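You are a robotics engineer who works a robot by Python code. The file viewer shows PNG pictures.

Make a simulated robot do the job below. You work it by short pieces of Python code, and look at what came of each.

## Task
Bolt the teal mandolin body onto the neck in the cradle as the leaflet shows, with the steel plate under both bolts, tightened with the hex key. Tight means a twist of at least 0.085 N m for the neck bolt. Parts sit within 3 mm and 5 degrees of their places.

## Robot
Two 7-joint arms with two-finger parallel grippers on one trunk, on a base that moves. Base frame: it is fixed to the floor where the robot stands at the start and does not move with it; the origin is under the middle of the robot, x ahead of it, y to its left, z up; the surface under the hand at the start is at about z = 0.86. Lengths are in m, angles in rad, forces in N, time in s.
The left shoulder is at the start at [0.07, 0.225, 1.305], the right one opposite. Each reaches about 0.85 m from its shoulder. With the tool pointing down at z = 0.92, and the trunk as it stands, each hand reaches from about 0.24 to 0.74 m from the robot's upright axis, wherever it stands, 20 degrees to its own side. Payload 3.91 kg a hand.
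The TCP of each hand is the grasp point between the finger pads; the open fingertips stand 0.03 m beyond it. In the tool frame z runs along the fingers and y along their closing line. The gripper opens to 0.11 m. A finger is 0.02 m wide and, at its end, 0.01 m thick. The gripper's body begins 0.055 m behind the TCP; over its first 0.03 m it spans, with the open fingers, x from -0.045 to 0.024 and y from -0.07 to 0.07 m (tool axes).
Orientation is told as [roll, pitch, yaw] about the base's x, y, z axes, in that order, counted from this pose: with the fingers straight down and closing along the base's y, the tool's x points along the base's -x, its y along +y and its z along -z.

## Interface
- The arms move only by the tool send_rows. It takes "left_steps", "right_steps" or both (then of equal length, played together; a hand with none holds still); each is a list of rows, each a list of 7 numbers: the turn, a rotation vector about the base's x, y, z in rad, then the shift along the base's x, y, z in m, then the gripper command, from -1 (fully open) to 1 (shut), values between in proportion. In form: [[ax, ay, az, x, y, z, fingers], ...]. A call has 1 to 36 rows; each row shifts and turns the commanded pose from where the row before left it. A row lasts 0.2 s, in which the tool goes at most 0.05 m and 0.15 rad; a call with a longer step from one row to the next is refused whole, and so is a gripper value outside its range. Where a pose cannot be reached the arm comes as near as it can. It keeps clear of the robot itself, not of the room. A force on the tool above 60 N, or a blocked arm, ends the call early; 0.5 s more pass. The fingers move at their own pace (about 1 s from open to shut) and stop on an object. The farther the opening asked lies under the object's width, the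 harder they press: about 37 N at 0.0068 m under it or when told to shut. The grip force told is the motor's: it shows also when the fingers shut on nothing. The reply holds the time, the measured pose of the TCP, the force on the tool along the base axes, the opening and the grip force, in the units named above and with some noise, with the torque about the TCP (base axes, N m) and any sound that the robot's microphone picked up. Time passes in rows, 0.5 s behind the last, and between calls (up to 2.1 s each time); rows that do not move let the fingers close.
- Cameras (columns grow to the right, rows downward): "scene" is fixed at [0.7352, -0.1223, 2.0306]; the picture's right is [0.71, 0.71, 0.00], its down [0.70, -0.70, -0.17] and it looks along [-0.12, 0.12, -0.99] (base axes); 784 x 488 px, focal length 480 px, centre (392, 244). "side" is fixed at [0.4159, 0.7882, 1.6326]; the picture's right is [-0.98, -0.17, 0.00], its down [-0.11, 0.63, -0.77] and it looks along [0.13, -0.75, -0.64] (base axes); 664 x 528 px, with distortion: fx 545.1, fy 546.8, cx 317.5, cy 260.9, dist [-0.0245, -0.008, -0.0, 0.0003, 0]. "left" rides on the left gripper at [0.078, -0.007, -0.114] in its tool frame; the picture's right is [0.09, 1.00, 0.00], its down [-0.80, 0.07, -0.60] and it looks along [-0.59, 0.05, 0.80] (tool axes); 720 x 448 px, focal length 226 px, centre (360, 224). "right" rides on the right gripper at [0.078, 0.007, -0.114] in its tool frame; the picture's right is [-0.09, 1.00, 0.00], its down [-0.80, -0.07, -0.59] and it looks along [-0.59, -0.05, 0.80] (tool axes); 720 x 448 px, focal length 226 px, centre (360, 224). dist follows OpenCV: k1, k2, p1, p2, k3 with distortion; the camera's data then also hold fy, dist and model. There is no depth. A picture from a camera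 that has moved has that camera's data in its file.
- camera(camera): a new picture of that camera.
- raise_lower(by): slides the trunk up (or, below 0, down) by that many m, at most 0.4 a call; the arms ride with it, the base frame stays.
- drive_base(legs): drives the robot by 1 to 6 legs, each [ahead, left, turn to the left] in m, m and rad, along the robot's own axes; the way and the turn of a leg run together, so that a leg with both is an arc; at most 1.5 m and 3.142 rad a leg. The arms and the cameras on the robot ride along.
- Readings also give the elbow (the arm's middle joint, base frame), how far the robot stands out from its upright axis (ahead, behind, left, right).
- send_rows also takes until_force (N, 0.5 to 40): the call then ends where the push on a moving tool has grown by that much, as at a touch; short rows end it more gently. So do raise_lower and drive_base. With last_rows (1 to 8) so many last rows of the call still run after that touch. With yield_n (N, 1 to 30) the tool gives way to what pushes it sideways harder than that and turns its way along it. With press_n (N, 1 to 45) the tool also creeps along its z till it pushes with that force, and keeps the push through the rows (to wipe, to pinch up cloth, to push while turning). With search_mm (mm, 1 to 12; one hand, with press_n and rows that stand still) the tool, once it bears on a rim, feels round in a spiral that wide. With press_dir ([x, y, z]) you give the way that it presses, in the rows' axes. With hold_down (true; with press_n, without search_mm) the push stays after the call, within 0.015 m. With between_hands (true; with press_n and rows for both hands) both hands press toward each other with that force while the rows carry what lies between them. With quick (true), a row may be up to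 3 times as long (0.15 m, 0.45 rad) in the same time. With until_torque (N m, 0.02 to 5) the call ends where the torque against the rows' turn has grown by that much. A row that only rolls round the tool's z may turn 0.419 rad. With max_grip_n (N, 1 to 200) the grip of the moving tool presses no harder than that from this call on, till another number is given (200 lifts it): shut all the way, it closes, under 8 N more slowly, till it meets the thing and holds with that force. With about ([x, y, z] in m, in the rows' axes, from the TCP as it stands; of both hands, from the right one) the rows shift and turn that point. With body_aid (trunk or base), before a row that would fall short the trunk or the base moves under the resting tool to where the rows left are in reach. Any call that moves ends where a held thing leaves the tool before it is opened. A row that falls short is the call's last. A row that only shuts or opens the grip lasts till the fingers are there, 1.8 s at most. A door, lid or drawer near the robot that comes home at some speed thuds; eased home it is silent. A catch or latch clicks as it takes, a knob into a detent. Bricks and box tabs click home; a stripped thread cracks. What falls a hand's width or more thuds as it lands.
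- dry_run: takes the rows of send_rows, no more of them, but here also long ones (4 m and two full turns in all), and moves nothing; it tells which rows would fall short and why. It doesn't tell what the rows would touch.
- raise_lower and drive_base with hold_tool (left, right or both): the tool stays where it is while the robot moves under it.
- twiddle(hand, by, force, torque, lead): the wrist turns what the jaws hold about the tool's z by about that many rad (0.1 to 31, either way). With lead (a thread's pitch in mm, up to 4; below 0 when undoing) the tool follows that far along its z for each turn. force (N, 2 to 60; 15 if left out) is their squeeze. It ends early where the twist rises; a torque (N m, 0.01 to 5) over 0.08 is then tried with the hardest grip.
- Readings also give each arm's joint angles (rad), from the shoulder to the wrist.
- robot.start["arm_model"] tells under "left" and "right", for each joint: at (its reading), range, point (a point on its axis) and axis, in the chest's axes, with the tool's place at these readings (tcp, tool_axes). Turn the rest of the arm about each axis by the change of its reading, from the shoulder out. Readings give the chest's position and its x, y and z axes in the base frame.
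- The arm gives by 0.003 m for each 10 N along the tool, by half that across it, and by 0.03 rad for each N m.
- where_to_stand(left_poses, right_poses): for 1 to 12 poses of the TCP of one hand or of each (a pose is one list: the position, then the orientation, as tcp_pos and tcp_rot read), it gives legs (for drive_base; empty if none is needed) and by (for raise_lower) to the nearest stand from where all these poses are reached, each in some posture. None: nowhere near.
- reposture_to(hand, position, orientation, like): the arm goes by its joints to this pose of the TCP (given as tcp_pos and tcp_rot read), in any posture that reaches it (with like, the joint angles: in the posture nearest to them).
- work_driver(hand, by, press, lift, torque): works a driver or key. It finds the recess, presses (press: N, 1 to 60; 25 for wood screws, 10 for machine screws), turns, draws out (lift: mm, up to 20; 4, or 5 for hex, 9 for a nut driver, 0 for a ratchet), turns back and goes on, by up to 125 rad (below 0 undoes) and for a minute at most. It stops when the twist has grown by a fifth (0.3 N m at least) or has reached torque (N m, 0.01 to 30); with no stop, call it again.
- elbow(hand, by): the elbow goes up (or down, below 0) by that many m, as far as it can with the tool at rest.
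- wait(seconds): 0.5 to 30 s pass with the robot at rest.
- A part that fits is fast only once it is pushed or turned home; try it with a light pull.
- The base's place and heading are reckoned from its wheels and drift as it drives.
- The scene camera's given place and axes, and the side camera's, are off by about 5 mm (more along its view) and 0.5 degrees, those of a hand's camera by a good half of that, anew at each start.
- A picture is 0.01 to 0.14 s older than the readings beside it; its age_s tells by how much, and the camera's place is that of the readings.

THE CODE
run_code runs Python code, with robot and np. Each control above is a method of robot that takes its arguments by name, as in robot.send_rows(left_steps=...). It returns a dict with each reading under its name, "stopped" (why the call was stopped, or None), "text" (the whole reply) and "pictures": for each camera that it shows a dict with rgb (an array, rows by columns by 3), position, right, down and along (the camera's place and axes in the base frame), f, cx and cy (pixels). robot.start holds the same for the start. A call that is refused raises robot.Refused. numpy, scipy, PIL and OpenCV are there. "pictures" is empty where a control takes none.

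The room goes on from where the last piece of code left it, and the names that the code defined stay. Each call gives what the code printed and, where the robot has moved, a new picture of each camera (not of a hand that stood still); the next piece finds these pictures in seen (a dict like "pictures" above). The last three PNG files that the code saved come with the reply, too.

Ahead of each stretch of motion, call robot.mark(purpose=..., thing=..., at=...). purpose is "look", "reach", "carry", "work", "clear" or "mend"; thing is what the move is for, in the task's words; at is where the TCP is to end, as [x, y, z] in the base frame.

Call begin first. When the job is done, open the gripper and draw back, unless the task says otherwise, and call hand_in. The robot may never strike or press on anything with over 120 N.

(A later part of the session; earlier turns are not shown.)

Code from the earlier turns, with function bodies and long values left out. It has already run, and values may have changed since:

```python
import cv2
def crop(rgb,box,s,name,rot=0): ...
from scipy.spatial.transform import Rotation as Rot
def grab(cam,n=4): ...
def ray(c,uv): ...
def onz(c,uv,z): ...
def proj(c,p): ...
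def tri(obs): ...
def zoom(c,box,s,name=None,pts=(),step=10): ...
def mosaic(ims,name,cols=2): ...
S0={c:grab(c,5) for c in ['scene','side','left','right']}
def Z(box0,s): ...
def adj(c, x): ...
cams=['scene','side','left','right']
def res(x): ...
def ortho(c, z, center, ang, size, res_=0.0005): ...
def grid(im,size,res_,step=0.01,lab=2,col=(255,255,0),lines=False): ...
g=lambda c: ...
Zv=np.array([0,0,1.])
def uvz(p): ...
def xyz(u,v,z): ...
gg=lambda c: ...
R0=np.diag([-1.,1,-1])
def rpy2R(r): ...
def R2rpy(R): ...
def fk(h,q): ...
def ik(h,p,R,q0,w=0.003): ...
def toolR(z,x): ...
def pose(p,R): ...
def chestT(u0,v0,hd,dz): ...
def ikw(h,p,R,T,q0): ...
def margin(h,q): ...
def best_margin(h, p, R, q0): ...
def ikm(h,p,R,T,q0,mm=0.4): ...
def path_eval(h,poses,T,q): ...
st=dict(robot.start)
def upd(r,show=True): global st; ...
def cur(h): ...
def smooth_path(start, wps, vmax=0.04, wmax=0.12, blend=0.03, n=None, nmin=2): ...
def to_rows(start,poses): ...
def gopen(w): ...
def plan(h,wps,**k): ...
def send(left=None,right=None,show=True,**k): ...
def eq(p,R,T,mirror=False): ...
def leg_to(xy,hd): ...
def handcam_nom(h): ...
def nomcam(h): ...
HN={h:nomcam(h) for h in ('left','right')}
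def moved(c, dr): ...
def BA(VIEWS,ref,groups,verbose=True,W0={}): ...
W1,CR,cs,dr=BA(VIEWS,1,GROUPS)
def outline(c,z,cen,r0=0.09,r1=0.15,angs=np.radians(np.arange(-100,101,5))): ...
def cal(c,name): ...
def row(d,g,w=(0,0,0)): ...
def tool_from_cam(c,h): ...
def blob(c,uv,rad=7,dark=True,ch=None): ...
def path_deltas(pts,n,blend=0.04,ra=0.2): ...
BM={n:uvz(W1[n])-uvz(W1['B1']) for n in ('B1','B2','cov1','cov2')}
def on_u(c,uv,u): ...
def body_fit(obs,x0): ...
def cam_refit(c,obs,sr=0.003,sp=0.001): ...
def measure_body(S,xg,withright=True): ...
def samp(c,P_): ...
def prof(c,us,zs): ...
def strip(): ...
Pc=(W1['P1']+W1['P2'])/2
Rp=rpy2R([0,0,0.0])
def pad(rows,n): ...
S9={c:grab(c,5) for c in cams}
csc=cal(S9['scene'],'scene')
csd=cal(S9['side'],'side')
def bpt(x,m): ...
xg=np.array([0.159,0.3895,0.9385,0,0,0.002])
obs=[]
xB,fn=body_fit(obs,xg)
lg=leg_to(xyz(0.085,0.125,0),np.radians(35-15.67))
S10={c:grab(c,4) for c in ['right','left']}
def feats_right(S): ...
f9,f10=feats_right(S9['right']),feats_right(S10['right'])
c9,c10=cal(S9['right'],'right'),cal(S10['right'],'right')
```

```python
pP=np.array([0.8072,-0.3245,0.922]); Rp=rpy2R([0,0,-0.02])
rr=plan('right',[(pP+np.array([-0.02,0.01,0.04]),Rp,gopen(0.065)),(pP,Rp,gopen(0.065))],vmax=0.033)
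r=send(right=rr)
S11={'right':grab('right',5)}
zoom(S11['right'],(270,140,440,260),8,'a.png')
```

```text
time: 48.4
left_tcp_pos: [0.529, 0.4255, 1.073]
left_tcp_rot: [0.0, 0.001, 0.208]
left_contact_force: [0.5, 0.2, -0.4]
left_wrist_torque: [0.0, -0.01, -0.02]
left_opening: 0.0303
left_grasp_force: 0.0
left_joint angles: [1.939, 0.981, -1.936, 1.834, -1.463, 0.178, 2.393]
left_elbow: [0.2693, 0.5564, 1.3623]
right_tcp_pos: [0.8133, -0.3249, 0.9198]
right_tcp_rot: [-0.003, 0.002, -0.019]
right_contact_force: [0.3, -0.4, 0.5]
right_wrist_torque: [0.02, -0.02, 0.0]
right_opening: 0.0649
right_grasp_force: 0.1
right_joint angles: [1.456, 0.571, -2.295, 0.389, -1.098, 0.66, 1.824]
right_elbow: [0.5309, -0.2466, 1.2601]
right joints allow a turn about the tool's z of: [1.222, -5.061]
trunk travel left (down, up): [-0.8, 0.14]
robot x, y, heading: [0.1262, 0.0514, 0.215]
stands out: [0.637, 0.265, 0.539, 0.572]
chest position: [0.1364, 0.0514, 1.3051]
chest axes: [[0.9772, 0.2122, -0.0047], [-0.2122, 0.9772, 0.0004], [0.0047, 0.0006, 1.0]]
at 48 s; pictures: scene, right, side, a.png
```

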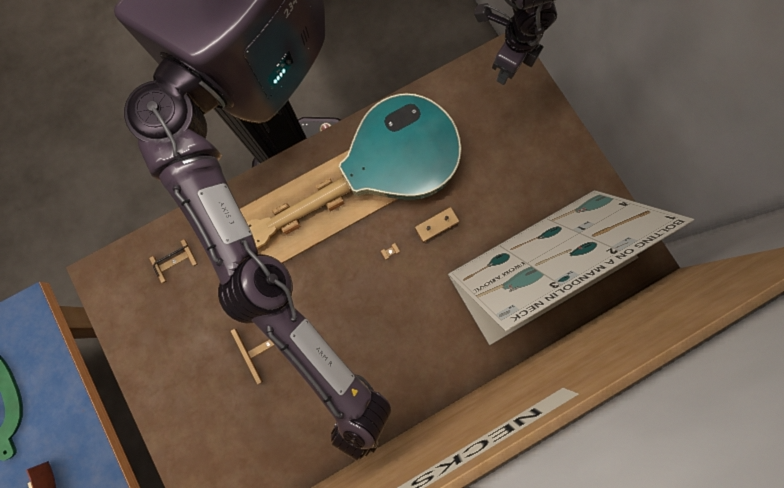

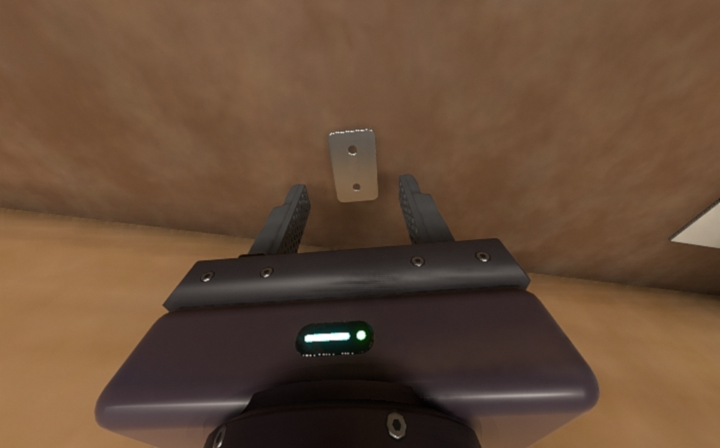

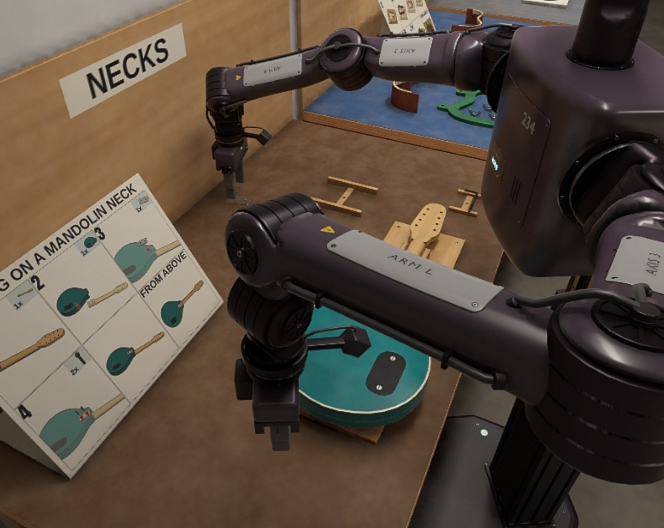

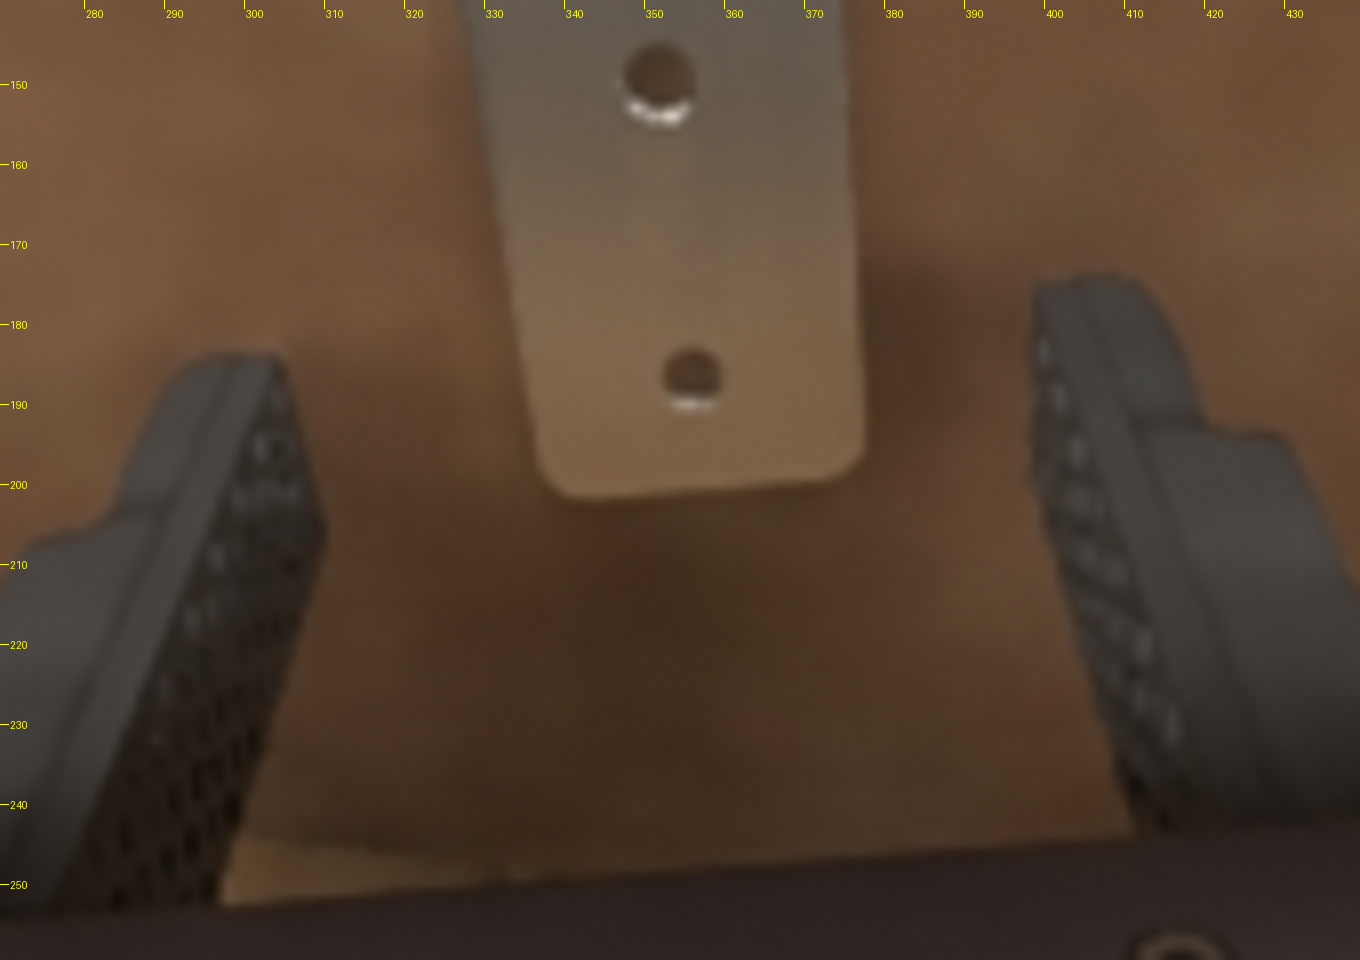

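```python
HC={h:adj(HN[h],CR[h]) for h in HN}
def tcam(S,h): return dict(HC[h],rgb=S['rgb'])
a=Z((270,140),8); ct=tcam(S11['right'],'right')
for z in (0.056,0.058,0.06,0.062):
    p1,p2=onz(ct,a(660,82),z),onz(ct,a(692,378),z); print(z,p1,p2,np.linalg.norm(p1-p2),(p1+p2)/2,np.arctan2((p1-p2)[1],(p1-p2)[0]),onz(ct,a(535,450),z),onz(ct,a(866,430),z),onz(ct,a(700,492),z))
def tortho(c,z,cen,size,res_):
    nx,ny=int(size[0]/res_),int(size[1]/res_)
    gy,gx=np.meshgrid((np.arange(nx)+.5)*res_-size[0]/2,size[1]/2-(np.arange(ny)+.5)*res_)
    P_=np.stack([cen[0]+gx,cen[1]+gy,np.full_like(gx,z)],-1)
    return np.clip(samp(c,P_),0,255).astype(np.uint8)
sz=(0.08,0.1); grid(cv2.normalize(tortho(ct,0.059,(0,0),sz,0.0001),None,0,255,cv2.NORM_MINMAX),sz,0.0001,step=0.002,lab=5,lines=True).save('a.png')
```

```text
0.056 [0.0213 0.0016 0.056 ] [-0.0098  0.0013  0.056 ] 0.03115134471576594 [0.0058 0.0014 0.056 ] 0.007162315579757634 [-0.0167 -0.0163  0.056 ] [-0.0178  0.0192  0.056 ] [-0.0236  0.0008  0.056 ]
0.058 [0.0207 0.0014 0.058 ] [-0.0108  0.0012  0.058 ] 0.031517169247227694 [0.0049 0.0013 0.058 ] 0.007162315579757616 [-0.0178 -0.0167  0.058 ] [-0.0189  0.0193  0.058 ] [-0.0248  0.0006  0.058 ]
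0.06 [0.02   0.0013 0.06  ] [-0.0119  0.0011  0.06  ] 0.03188299377868944 [0.0041 0.0012 0.06  ] 0.007162315579757604 [-0.0189 -0.017   0.06  ] [-0.02    0.0194  0.06  ] [-0.026   0.0005  0.06  ]
0.062 [0.0194 0.0012 0.062 ] [-0.0129  0.001   0.062 ] 0.03224881831015119 [0.0032 0.0011 0.062 ] 0.007162315579757642 [-0.02   -0.0173  0.062 ] [-0.0211  0.0195  0.062 ] [-0.0272  0.0004  0.062 ]
at 48 s; pictures: a.png
```

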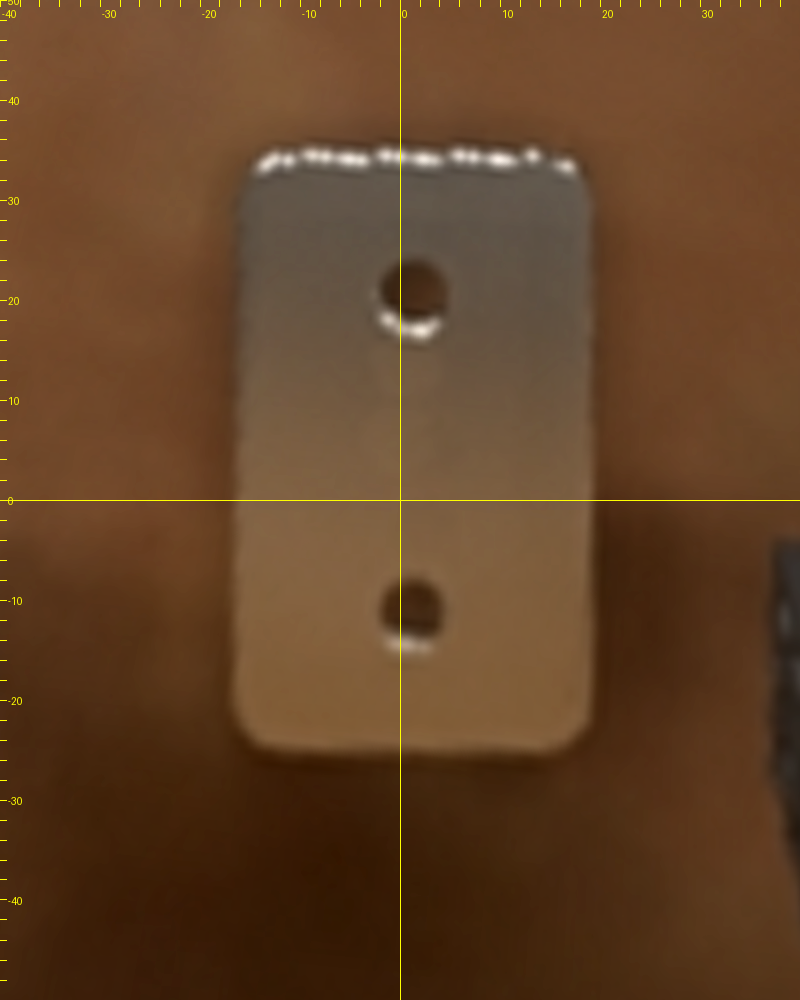

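```python
p,R=cur('right'); g_=gopen(0.05)
d=R@np.array([0.0046,0.0011,0])
rr=[row(d*0.3-0.004*Zv,g_),row(d*0.5-0.009*Zv,g_),row(d*0.2-0.008*Zv,g_),row(-0.005*Zv,g_)]+[row(-0.0015*Zv,g_)]*7
r=send(right=rr,until_force=2.5)
S12={'right':grab('right',3)}
zoom(S12['right'],(280,140,430,260),8,'a.png')
```

```text
time: 51.1
left_tcp_pos: [0.529, 0.4254, 1.0728]
left_tcp_rot: [0.0, 0.002, 0.208]
left_contact_force: [0.2, -0.6, 0.1]
left_wrist_torque: [0.0, 0.01, 0.05]
left_opening: 0.0303
left_grasp_force: 0.1
left_joint angles: [1.939, 0.979, -1.936, 1.836, -1.463, 0.178, 2.393]
left_elbow: [0.2693, 0.5564, 1.3623]
right_tcp_pos: [0.8051, -0.3241, 0.8913]
right_tcp_rot: [-0.003, 0.004, -0.019]
right_contact_force: [-0.2, 0.6, -1.1]
right_wrist_torque: [0.03, 0.01, 0.0]
right_opening: 0.0496
right_grasp_force: 0.0
right_joint angles: [1.389, 0.569, -2.26, 0.375, -1.052, 0.635, 1.84]
right_elbow: [0.526, -0.2441, 1.2434]
right joints allow a turn about the tool's z of: [1.222, -5.061]
trunk travel left (down, up): [-0.8, 0.14]
robot x, y, heading: [0.1263, 0.0514, 0.215]
stands out: [0.63, 0.265, 0.539, 0.57]
chest position: [0.1365, 0.0514, 1.305]
chest axes: [[0.9772, 0.2122, -0.0047], [-0.2122, 0.9772, 0.0004], [0.0047, 0.0006, 1.0]]
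stopped in row 9 (right hand): the force on the tool changed by as much as was asked; the commanded pose now lies on the row's line, as far along as the tool got
at 51 s; pictures: scene, right, side, a.png
```

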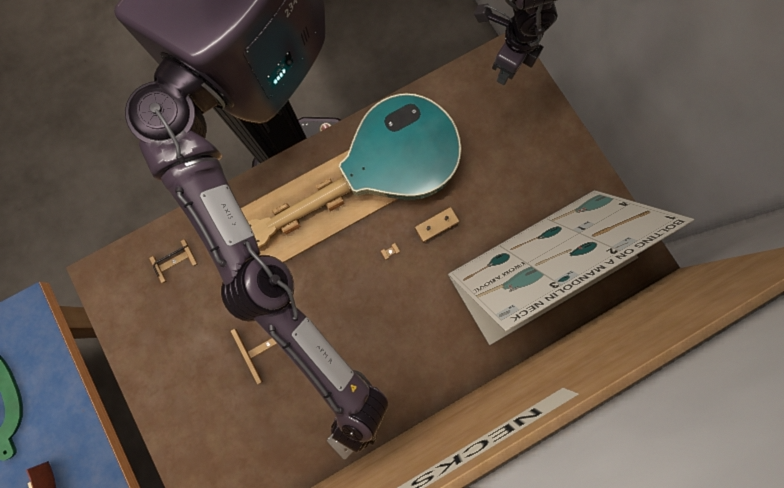

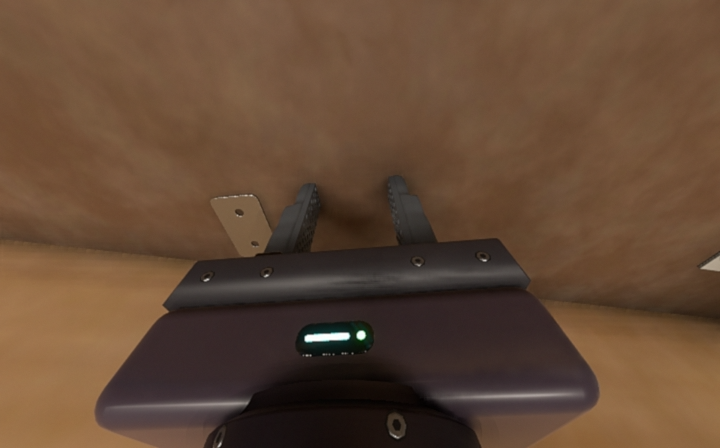

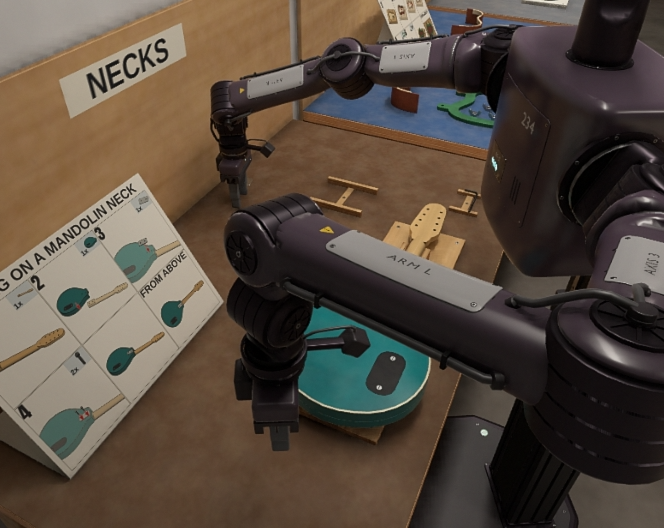

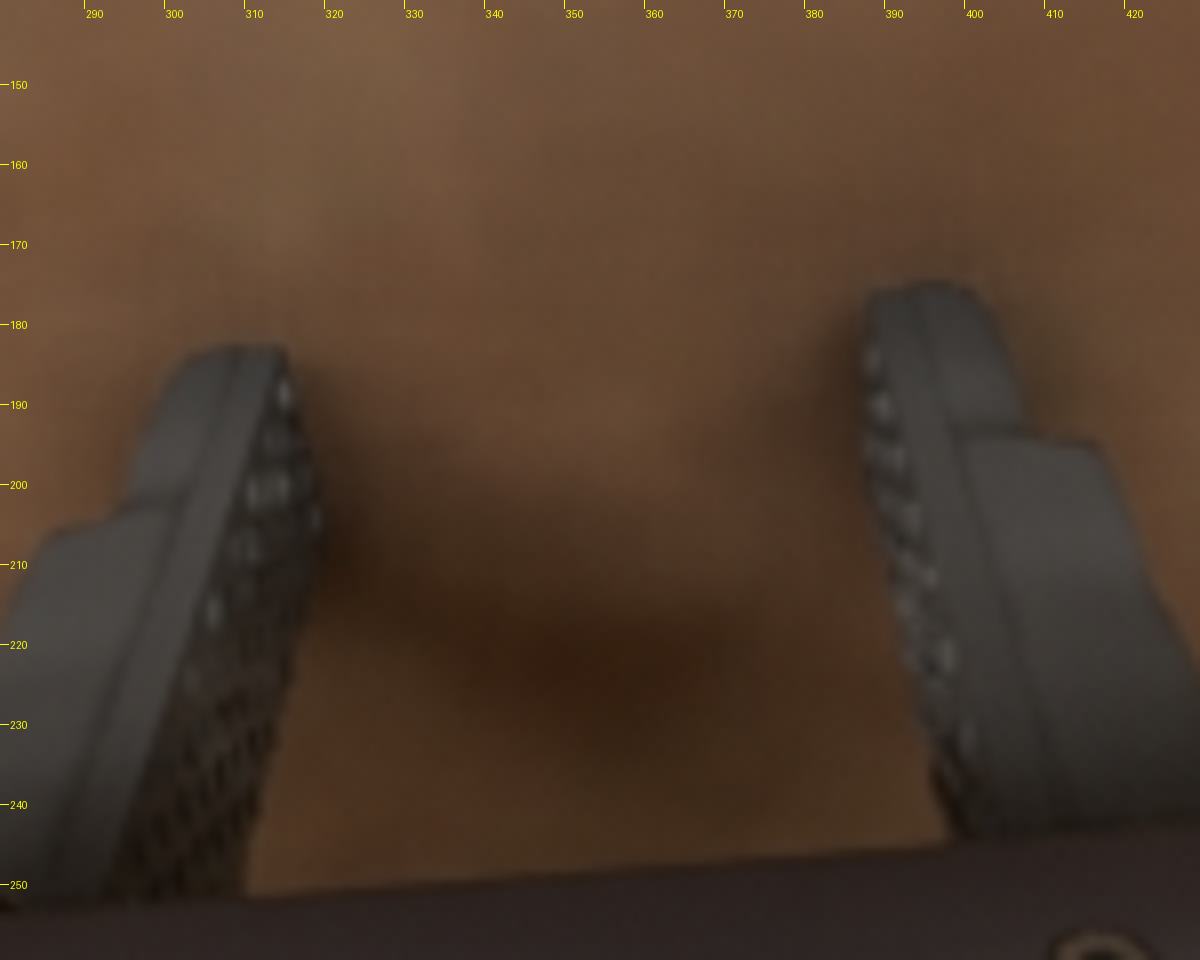

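```python
S12={c:grab(c,5) for c in ['right','scene']}
ct=tcam(S12['right'],'right')
sz=(0.12,0.12); grid(cv2.normalize(tortho(ct,0.0285,(-0.035,-0.09),sz,0.00015),None,0,255,cv2.NORM_MINMAX),sz,0.00015,step=0.002,lab=5,lines=True).save('a.png')
zoom(S12['scene'],(290,380,420,488),8,'b.png')
p1,p2=onz(ct,blob(S12['right'],(238.5,212.5),6)[:2],0.0285),onz(ct,blob(S12['right'],(254.7,243.5),5)[:2],0.0285)
print(p1,p2,np.linalg.norm(p1-p2),np.arctan2((p1-p2)[1],(p1-p2)[0]))
p,R=cur('right'); Pn=p+R@((p1+p2)/2); print(Pn,uvz(Pn))
```

```text
[-0.0078 -0.087   0.0285] [-0.0394 -0.087   0.0285] 0.031622854058733545 -0.0008772317034453311
[ 0.8269 -0.4116  0.863 ] [-0.173   0.9073  0.863 ]
at 51 s; pictures: a.png, b.png
```

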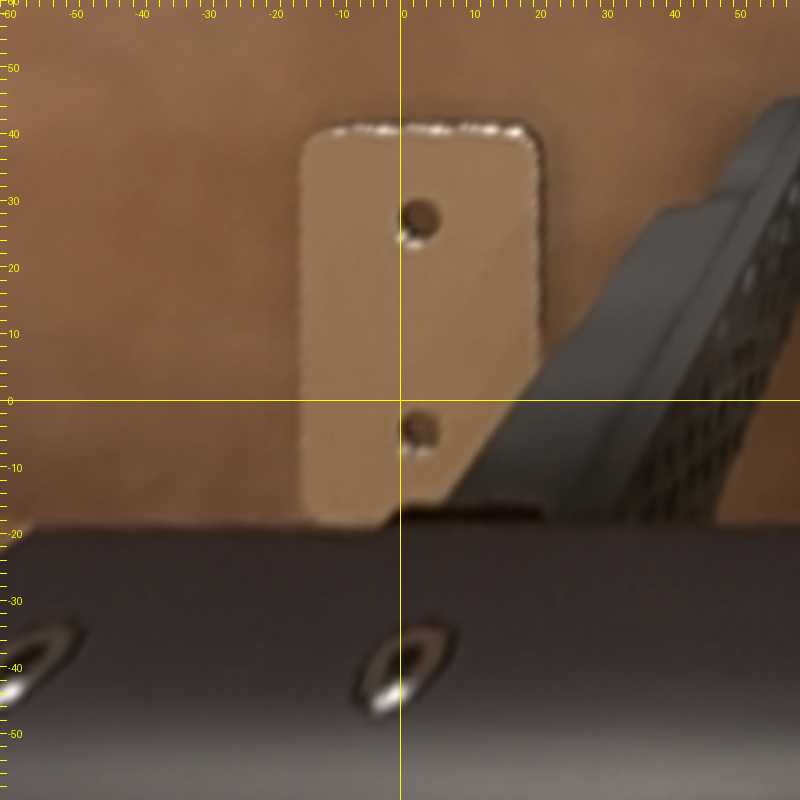

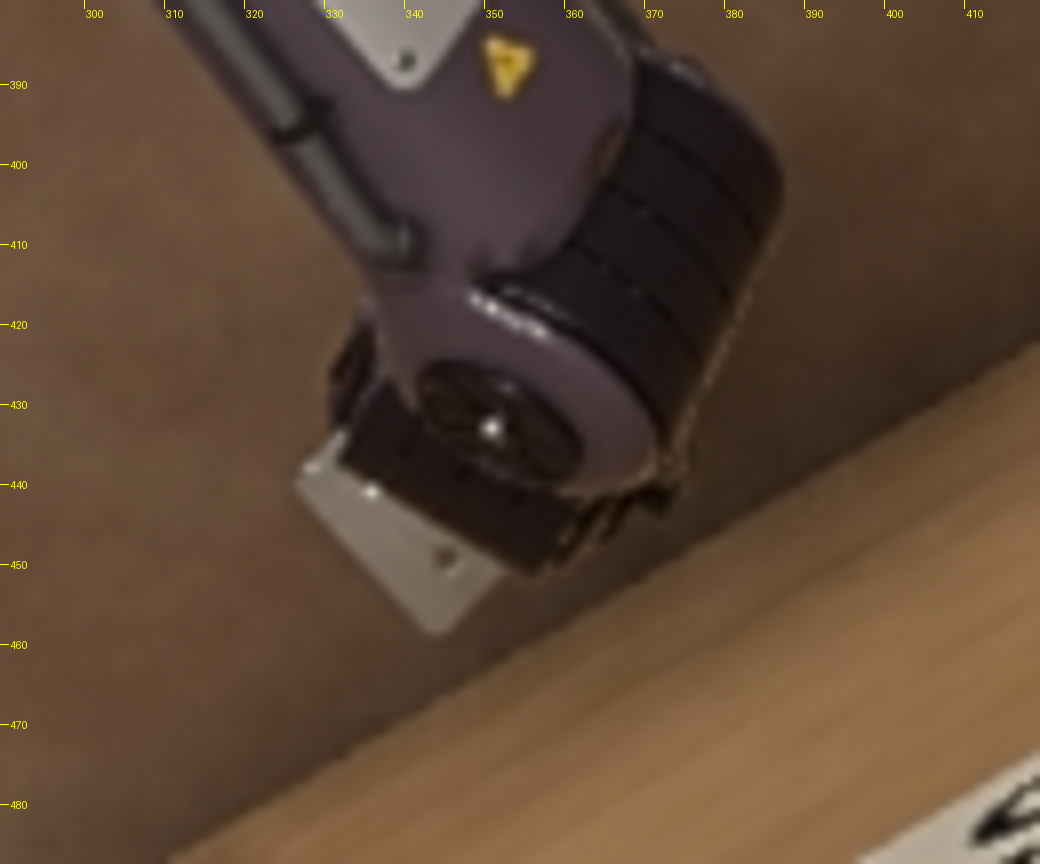

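```python
c12=cal(S12['right'],'right')
zoom(gg(S12['right']),(0,220,720,340),2,'a.png',step=20)
im=S12['right']['rgb'].astype(float)
for u_ in (20,60,100,140,180,560,600,640,690):
    col=im[225:335,u_-3:u_+4,0].mean(1); i=np.gradient(col).argmax(); print(u_,225+i+.5,uvz(onz(c12,(u_+.5,225+i+.5),0.861)))
zoom(gg(S0['side']),(295,20,385,250),6,'b.png')
sd0=cal(S0['side'],'side'); pL0=np.array(robot.start['left_tcp_pos'])
def on_y(c,uv,y): o_,d=ray(c,uv); return o_+d*(y-o_[1])/d[1]
for px,dy in [((311.5,163),0.02),((311.5,140),0.02),((323,183),0.07),((323,150),0.075),((318,65),0.0),((320,120),0.0)]: print(px,on_y(sd0,px,pL0[1]+dy)-pL0)
```

```text
20 241.5 [-0.36    0.9509  0.861 ]
60 246.5 [-0.3308  0.9519  0.861 ]
100 250.5 [-0.3     0.9517  0.861 ]
140 254.5 [-0.2682  0.9515  0.861 ]
180 259.5 [-0.2358  0.9526  0.861 ]
560 301.5 [0.1421 0.9564 0.861 ]
600 305.5 [0.19   0.9562 0.861 ]
640 310.5 [0.2416 0.9576 0.861 ]
690 315.5 [0.307  0.9574 0.861 ]
(311.5, 163) [0.0452 0.02   0.062 ]
(311.5, 140) [0.045  0.02   0.0954]
(323, 183) [0.0214 0.07   0.0647]
(323, 150) [0.021  0.075  0.1131]
(318, 65) [0.0402 0.     0.185 ]
(320, 120) [0.0375 0.     0.1141]
at 51 s; pictures: a.png, b.png
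```

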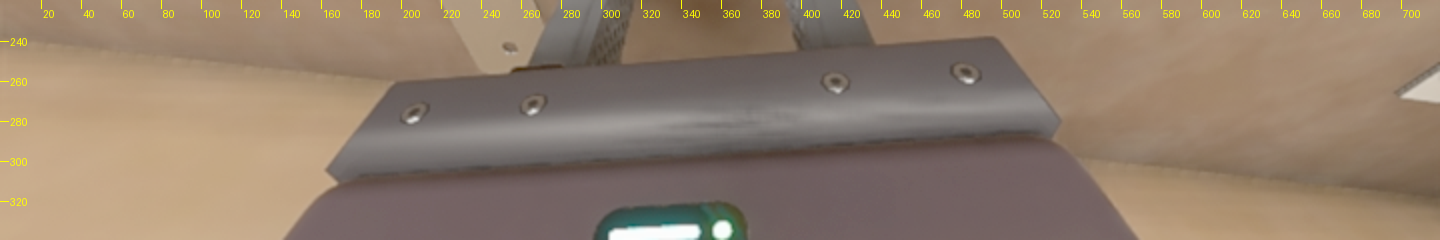

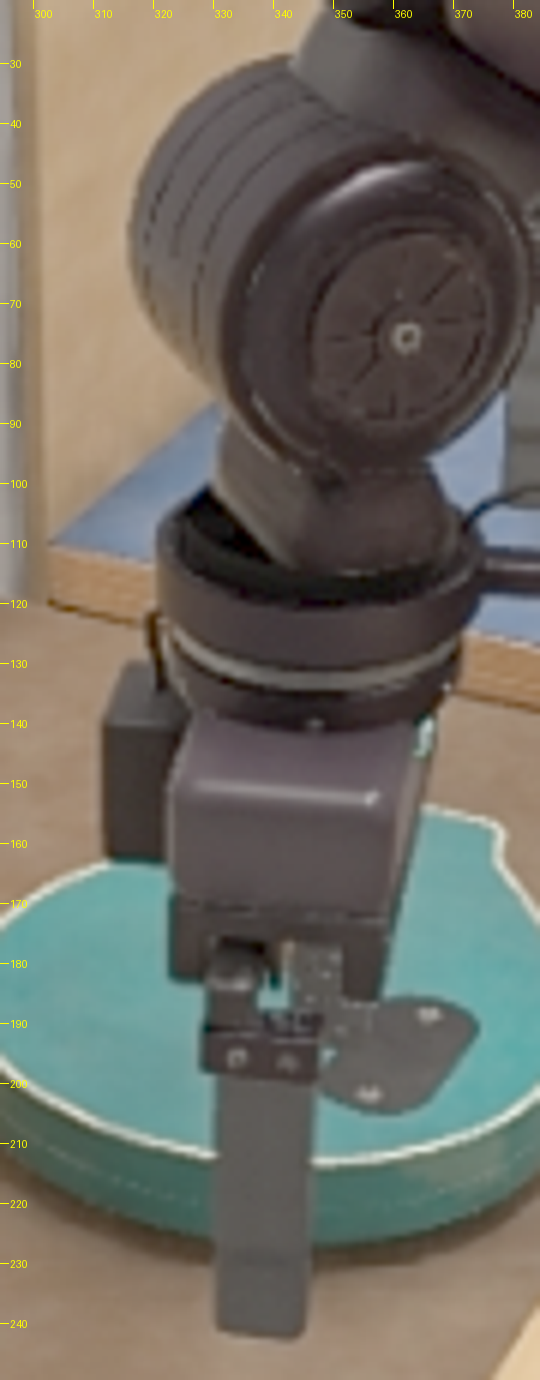

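```python
p,R=cur('right')
tl=np.radians(7); Rt=Rot.from_rotvec(-tl*R[:,1]).as_matrix()@rpy2R([0,0,-0.019]); print(Rt[:,2])
robot.mark(purpose='mend',thing='steel plate',at=[0.813,-0.411,0.891])
g_=gopen(0.055)
rr=plan('right',[(p+np.array([-0.012,0,0.018]),Rot.from_rotvec(-0.5*tl*R[:,1]).as_matrix()@R,g_),(p+np.array([-0.04,0.0,0.033]),Rt,g_)],n=4,blend=0.01)
r=send(right=rr,show=False)
x,y,h_=st['robot x, y, heading']; lg=leg_to([x+0.025,y-0.078],h_); print(lg)
r=upd(robot.drive_base(legs=[lg]))
S13={'right':grab('right',4)}
zoom(S13['right'],(270,120,440,260),7,'a.png')
```

```text
[ 0.1218 -0.0023 -0.9925]
[0.0077833104477105335, -0.08153784445565482, 0.0]
time: 54.0
left_tcp_pos: [0.5539, 0.3455, 1.0718]
left_tcp_rot: [0.002, 0.002, 0.208]
left_contact_force: [-0.4, -0.1, -0.4]
left_wrist_torque: [0.01, 0.0, 0.01]
left_opening: 0.0303
left_grasp_force: 0.1
left_joint angles: [1.941, 0.979, -1.936, 1.833, -1.464, 0.18, 2.393]
left_elbow: [0.2944, 0.4795, 1.3651]
right_tcp_pos: [0.7863, -0.4004, 0.9233]
right_tcp_rot: [0.005, -0.126, -0.022]
right_contact_force: [-0.3, -0.2, -0.1]
right_wrist_torque: [0.0, 0.02, -0.01]
right_opening: 0.0548
right_grasp_force: 0.1
right_joint angles: [1.489, 1.059, -1.876, 1.122, -1.087, 0.082, 1.911]
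right_elbow: [0.4823, -0.4466, 1.2854]
trunk travel left (down, up): [-0.799, 0.141]
robot x, y, heading: [0.1525, -0.03, 0.211]
stands out: [0.579, 0.265, 0.536, 0.559]
chest position: [0.1605, -0.0274, 1.3052]
chest axes: [[0.9772, 0.2122, -0.0043], [-0.2122, 0.9772, 0.002], [0.0047, -0.001, 1.0]]
at 54 s; pictures: scene, right, left, side, a.png
```

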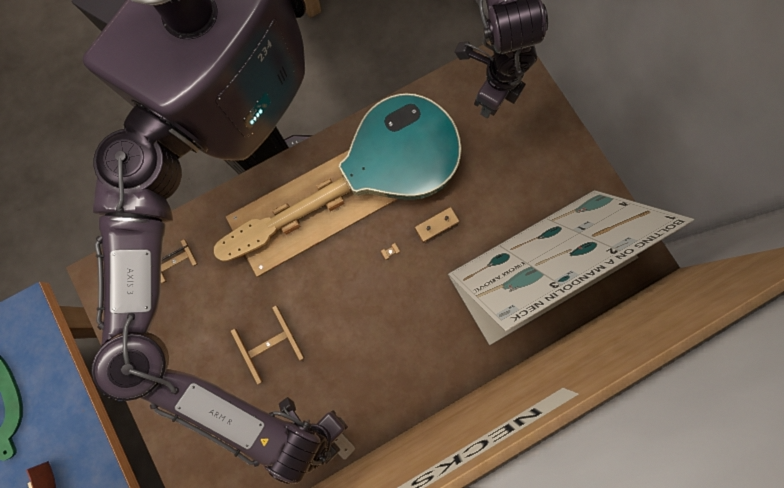

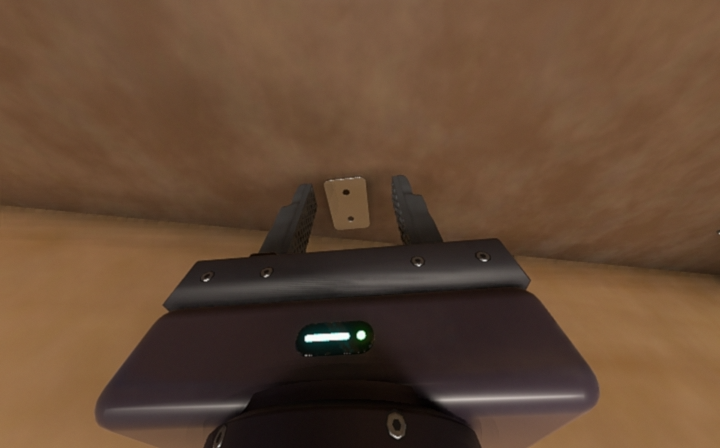

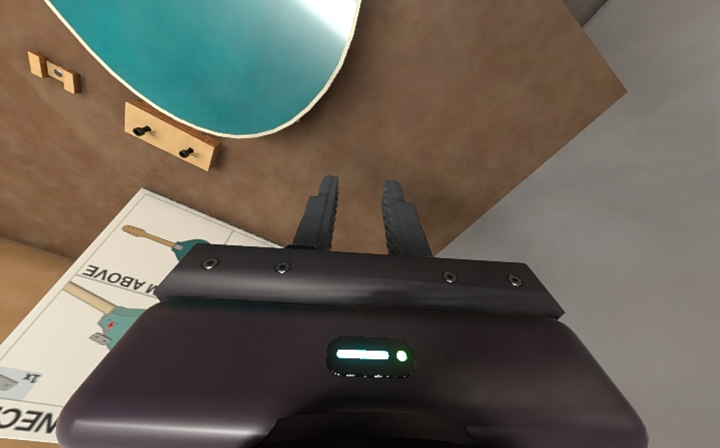

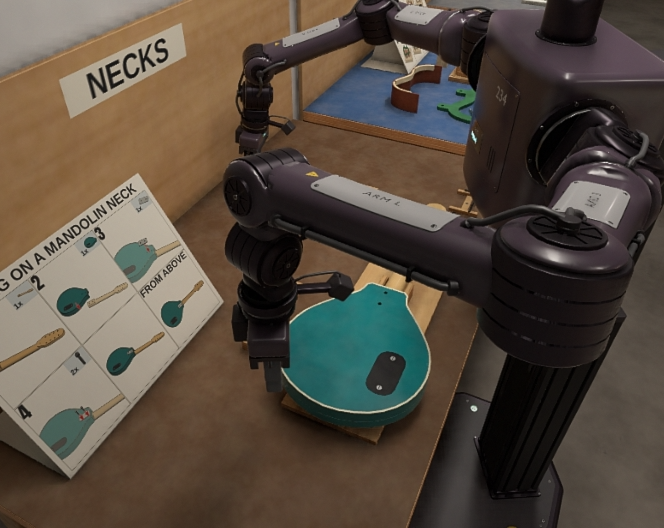

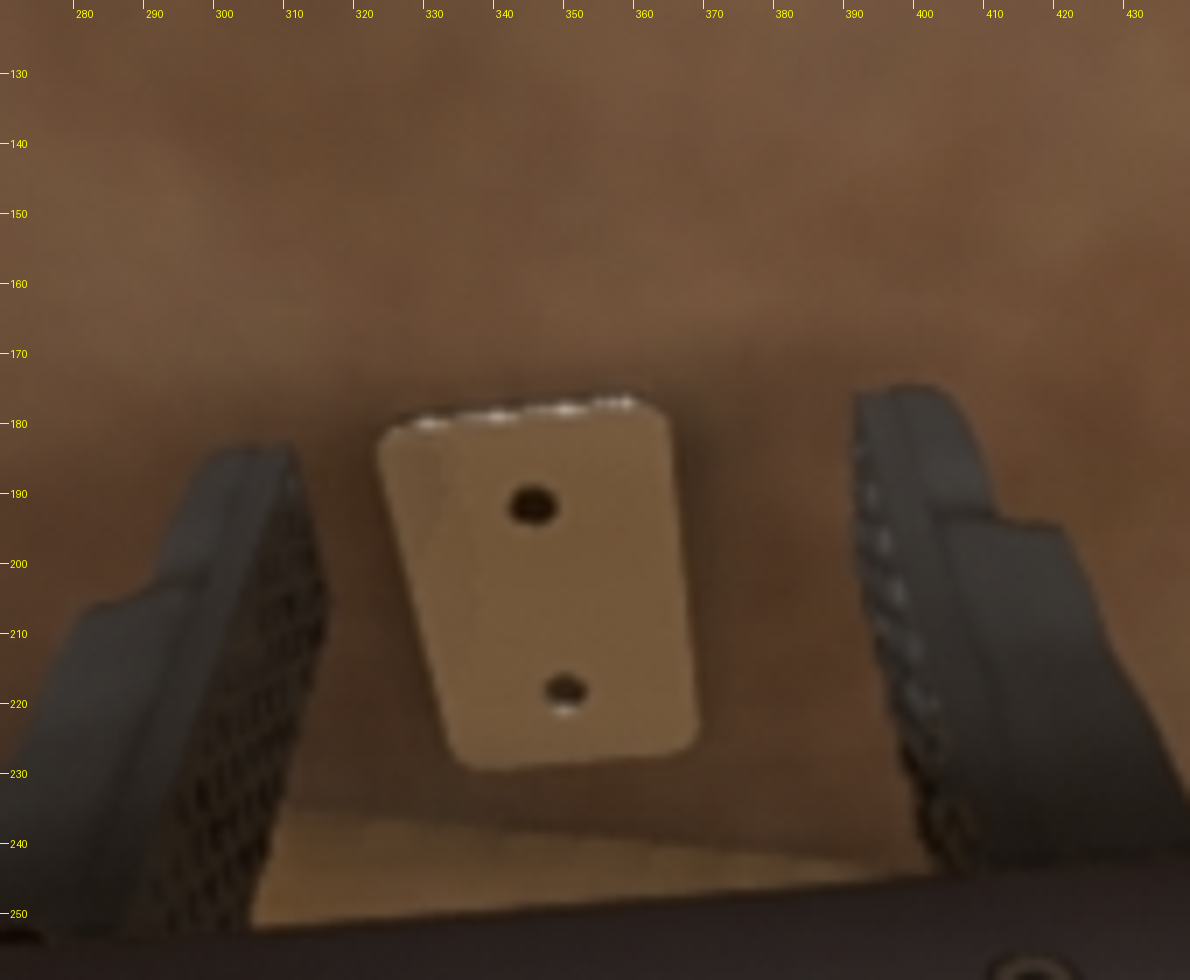

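```python
def wcam(S,h,pose_=None):
    p,R=pose_ if pose_ is not None else cur(h); c=HC[h]
    return dict(c,position=p+R@c['position'],right=R@c['right'],down=R@c['down'],along=R@c['along'],rgb=S['rgb'])
cw=wcam(S13['right'],'right'); a=Z((270,120),7); p,R=cur('right')
for z in (0.860,0.862,0.864):
    p1,p2=onz(cw,a(533,506),z),onz(cw,a(566,693),z); print(z,(p1+p2)/2,np.linalg.norm(p1-p2),np.arctan2((p2-p1)[1],(p2-p1)[0]),np.linalg.norm(onz(cw,a(395,520),z)-onz(cw,a(676,498),z)),np.linalg.norm(onz(cw,a(520,413),z)-onz(cw,a(575,762),z)))
print('wall',uvz(onz(cw,a(550,832),0.860)))
p1,p2=onz(cw,a(533,506),0.863),onz(cw,a(566,693),0.863); Pn=(p1+p2)/2; ax=(p2-p1)/np.linalg.norm(p2-p1)
Rt=Rot.from_euler('z',np.arctan2(ax[1],ax[0])).as_matrix()@Rot.from_euler('y',-np.radians(6.5)).as_matrix()@R0
tip=Pn-0.009*ax; tip[2]=0.8605+0.0012
pT=tip-0.03*Rt[:,2]; print(pT,uvz(pT),'box',uvz(pT+Rt@[-.045,-.07,-.055]),'wrist',uvz(pT+Rt@[0,0,-.19]))
print(robot.dry_run(right_steps=to_rows(cur('right'),[(pT-0.003*Zv,Rt,0)]))['text'])
```

```text
0.86 [ 0.8298 -0.4099  0.86  ] 0.03277379162797487 -0.01293575133302489 0.03638587955890034 0.06065724710652923
0.862 [ 0.8281 -0.4097  0.862 ] 0.03238140581113031 -0.012935751333024603 0.03595024784333954 0.05993102526062227
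0.864 [ 0.8265 -0.4094  0.864 ] 0.03198901999428576 -0.01293575133302431 0.03551461612777868 0.059204803414715214
wall [-0.165   0.9548  0.86  ]
[ 0.8149 -0.4094  0.8915] [-0.1741  0.8952  0.8915] box [-0.2318  0.9504  0.9512] wrist [-0.1796  0.8744  1.0803]
every row is in reach
at 54 s; pictures: scene, side
```

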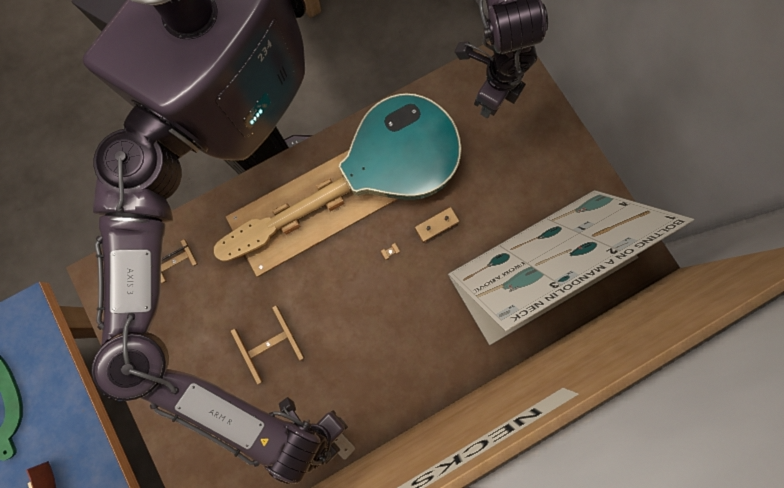

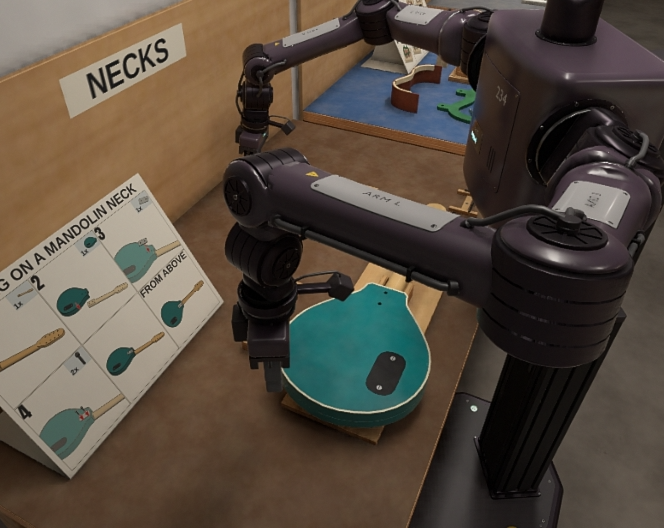

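```python
robot.mark(purpose='reach',thing='steel plate',at=pT.tolist())
g_=gopen(0.055)
rr=plan('right',[(pT+np.array([-0.003,0,0.014]),Rt,g_),(pT+np.array([-0.001,0,0.004]),Rt,g_)],n=6,blend=0.005)+[row(-0.0015*Zv,g_)]*6
r=send(right=rr,until_force=2.5)
S14={'right':grab('right',3)}
zoom(S14['right'],(280,140,430,260),8,'a.png')
```

```text
time: 57.2
left_tcp_pos: [0.5536, 0.3479, 1.0708]
left_tcp_rot: [0.0, 0.002, 0.21]
left_contact_force: [-0.3, -0.1, -0.2]
left_wrist_torque: [0.01, -0.03, -0.03]
left_opening: 0.0303
left_grasp_force: 0.1
left_joint angles: [1.939, 0.979, -1.936, 1.833, -1.464, 0.18, 2.393]
left_elbow: [0.2944, 0.4795, 1.3651]
right_tcp_pos: [0.8143, -0.4081, 0.8911]
right_tcp_rot: [-0.003, -0.119, -0.01]
right_contact_force: [-0.1, 0.3, 0.9]
right_wrist_torque: [0.02, 0.06, 0.02]
right_opening: 0.0548
right_grasp_force: 0.7
right_joint angles: [1.4, 0.892, -1.894, 0.827, -1.033, 0.188, 1.822]
right_elbow: [0.5142, -0.4052, 1.2655]
right joints allow a turn about the tool's z of: [1.396, -5.061]
trunk travel left (down, up): [-0.799, 0.141]
robot x, y, heading: [0.1524, -0.0298, 0.213]
stands out: [0.605, 0.265, 0.538, 0.571]
chest position: [0.1593, -0.0264, 1.3043]
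chest axes: [[0.9771, 0.2127, -0.0042], [-0.2127, 0.9771, 0.0005], [0.0043, 0.0004, 1.0]]
stopped in row 11 (right hand): the force on the tool changed by as much as was asked; the commanded pose now lies on the row's line, as far along as the tool got
at 57 s; pictures: scene, right, side, a.png
```

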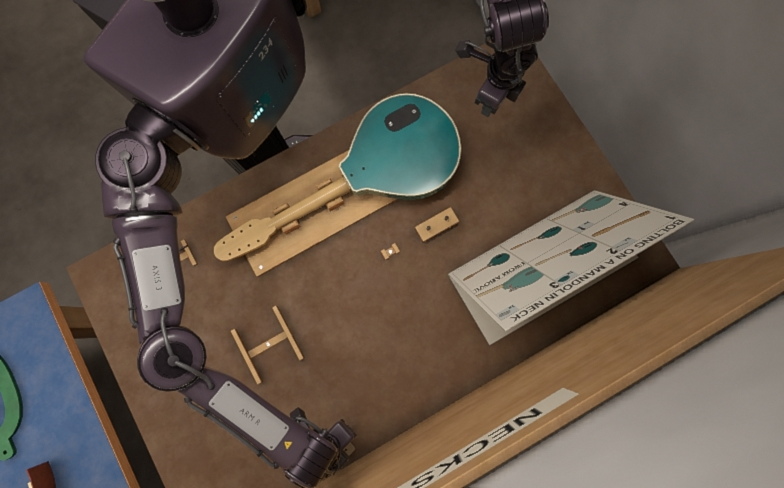

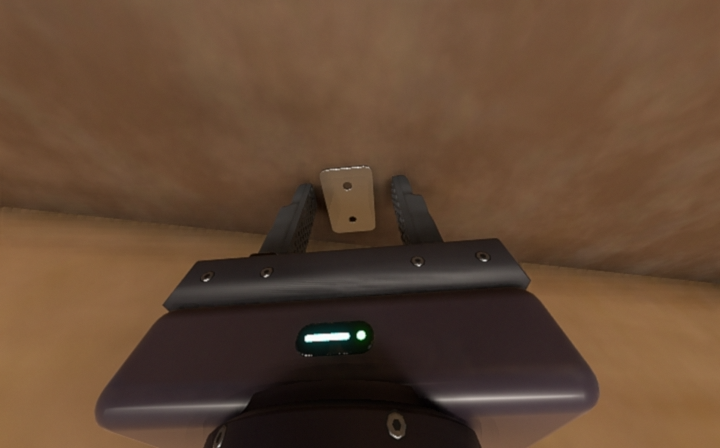

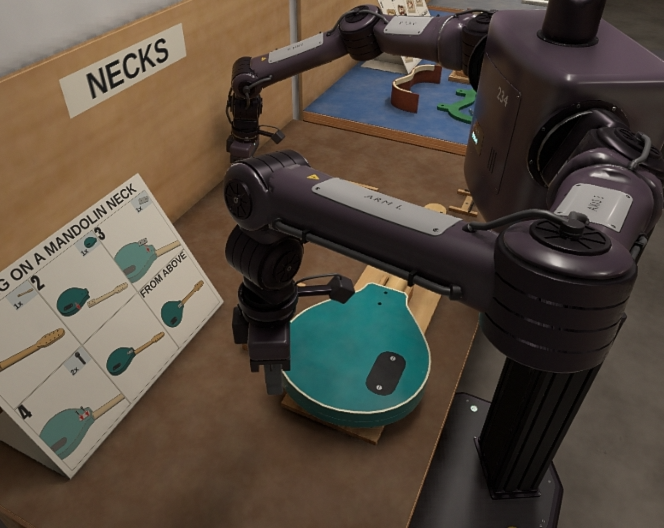

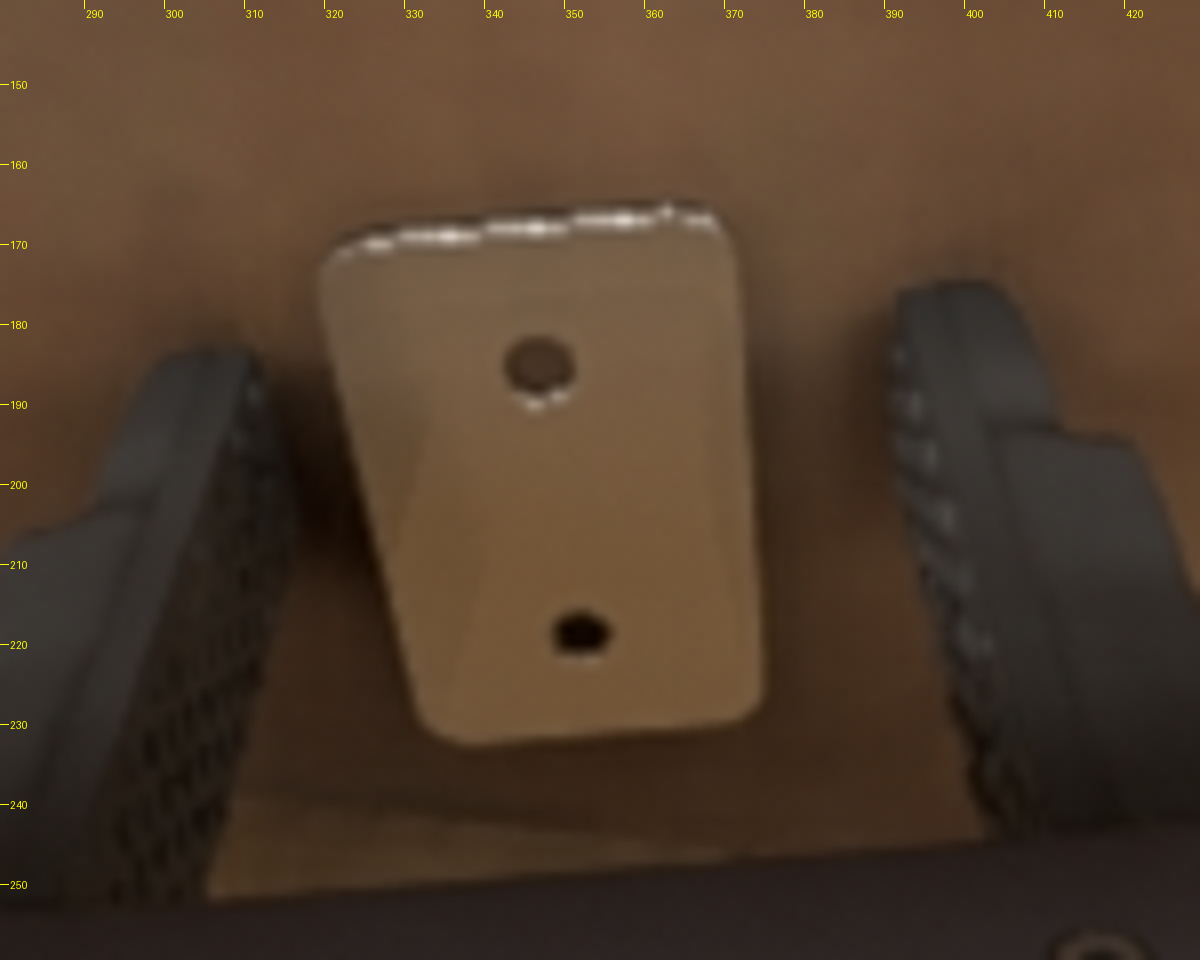

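```python
r=send(right=[row([0,0,0],1)],max_grip_n=22,show=False); print(st['right_opening'],st['right_grasp_force'],st['right_contact_force'])
if 0.030<st['right_opening']<0.04:
    robot.mark(purpose='carry',thing='steel plate',at=xyz(0.165,0.39,0.971).tolist())
    r=send(right=[row([0,0,0.003],1),row([-0.002,0,0.008],1),row([-0.005,0.001,0.012],1),row([-0.005,0.001,0.008],1)])
S15={'right':grab('right',3)}
zoom(S15['right'],(280,140,430,260),8,'a.png')
```

```text
0.0351 15.4 [0.6, -0.1, 1.1]
time: 60.5
left_tcp_pos: [0.5537, 0.3477, 1.071]
left_tcp_rot: [0.0, 0.001, 0.21]
left_contact_force: [-0.3, 0.3, 0.0]
left_wrist_torque: [0.01, -0.01, 0.0]
left_opening: 0.0303
left_grasp_force: 0.0
left_joint angles: [1.941, 0.979, -1.936, 1.834, -1.464, 0.18, 2.393]
left_elbow: [0.2908, 0.4798, 1.3606]
right_tcp_pos: [0.8027, -0.4052, 0.9233]
right_tcp_rot: [0.0, -0.111, -0.009]
right_contact_force: [0.0, 0.1, -0.7]
right_wrist_torque: [0.05, 0.0, 0.0]
right_opening: 0.0348
right_grasp_force: 21.3
right_joint angles: [1.471, 0.988, -1.862, 0.984, -1.11, 0.127, 1.845]
right_elbow: [0.4944, -0.4301, 1.2785]
right joints allow a turn about the tool's z of: [1.222, -5.061]
trunk travel left (down, up): [-0.799, 0.141]
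robot x, y, heading: [0.1524, -0.0298, 0.213]
stands out: [0.594, 0.265, 0.538, 0.566]
chest position: [0.1595, -0.0265, 1.3043]
chest axes: [[0.9771, 0.2127, -0.0043], [-0.2127, 0.9771, 0.0007], [0.0044, 0.0003, 1.0]]
at 60 s; pictures: scene, right, side, a.png
```

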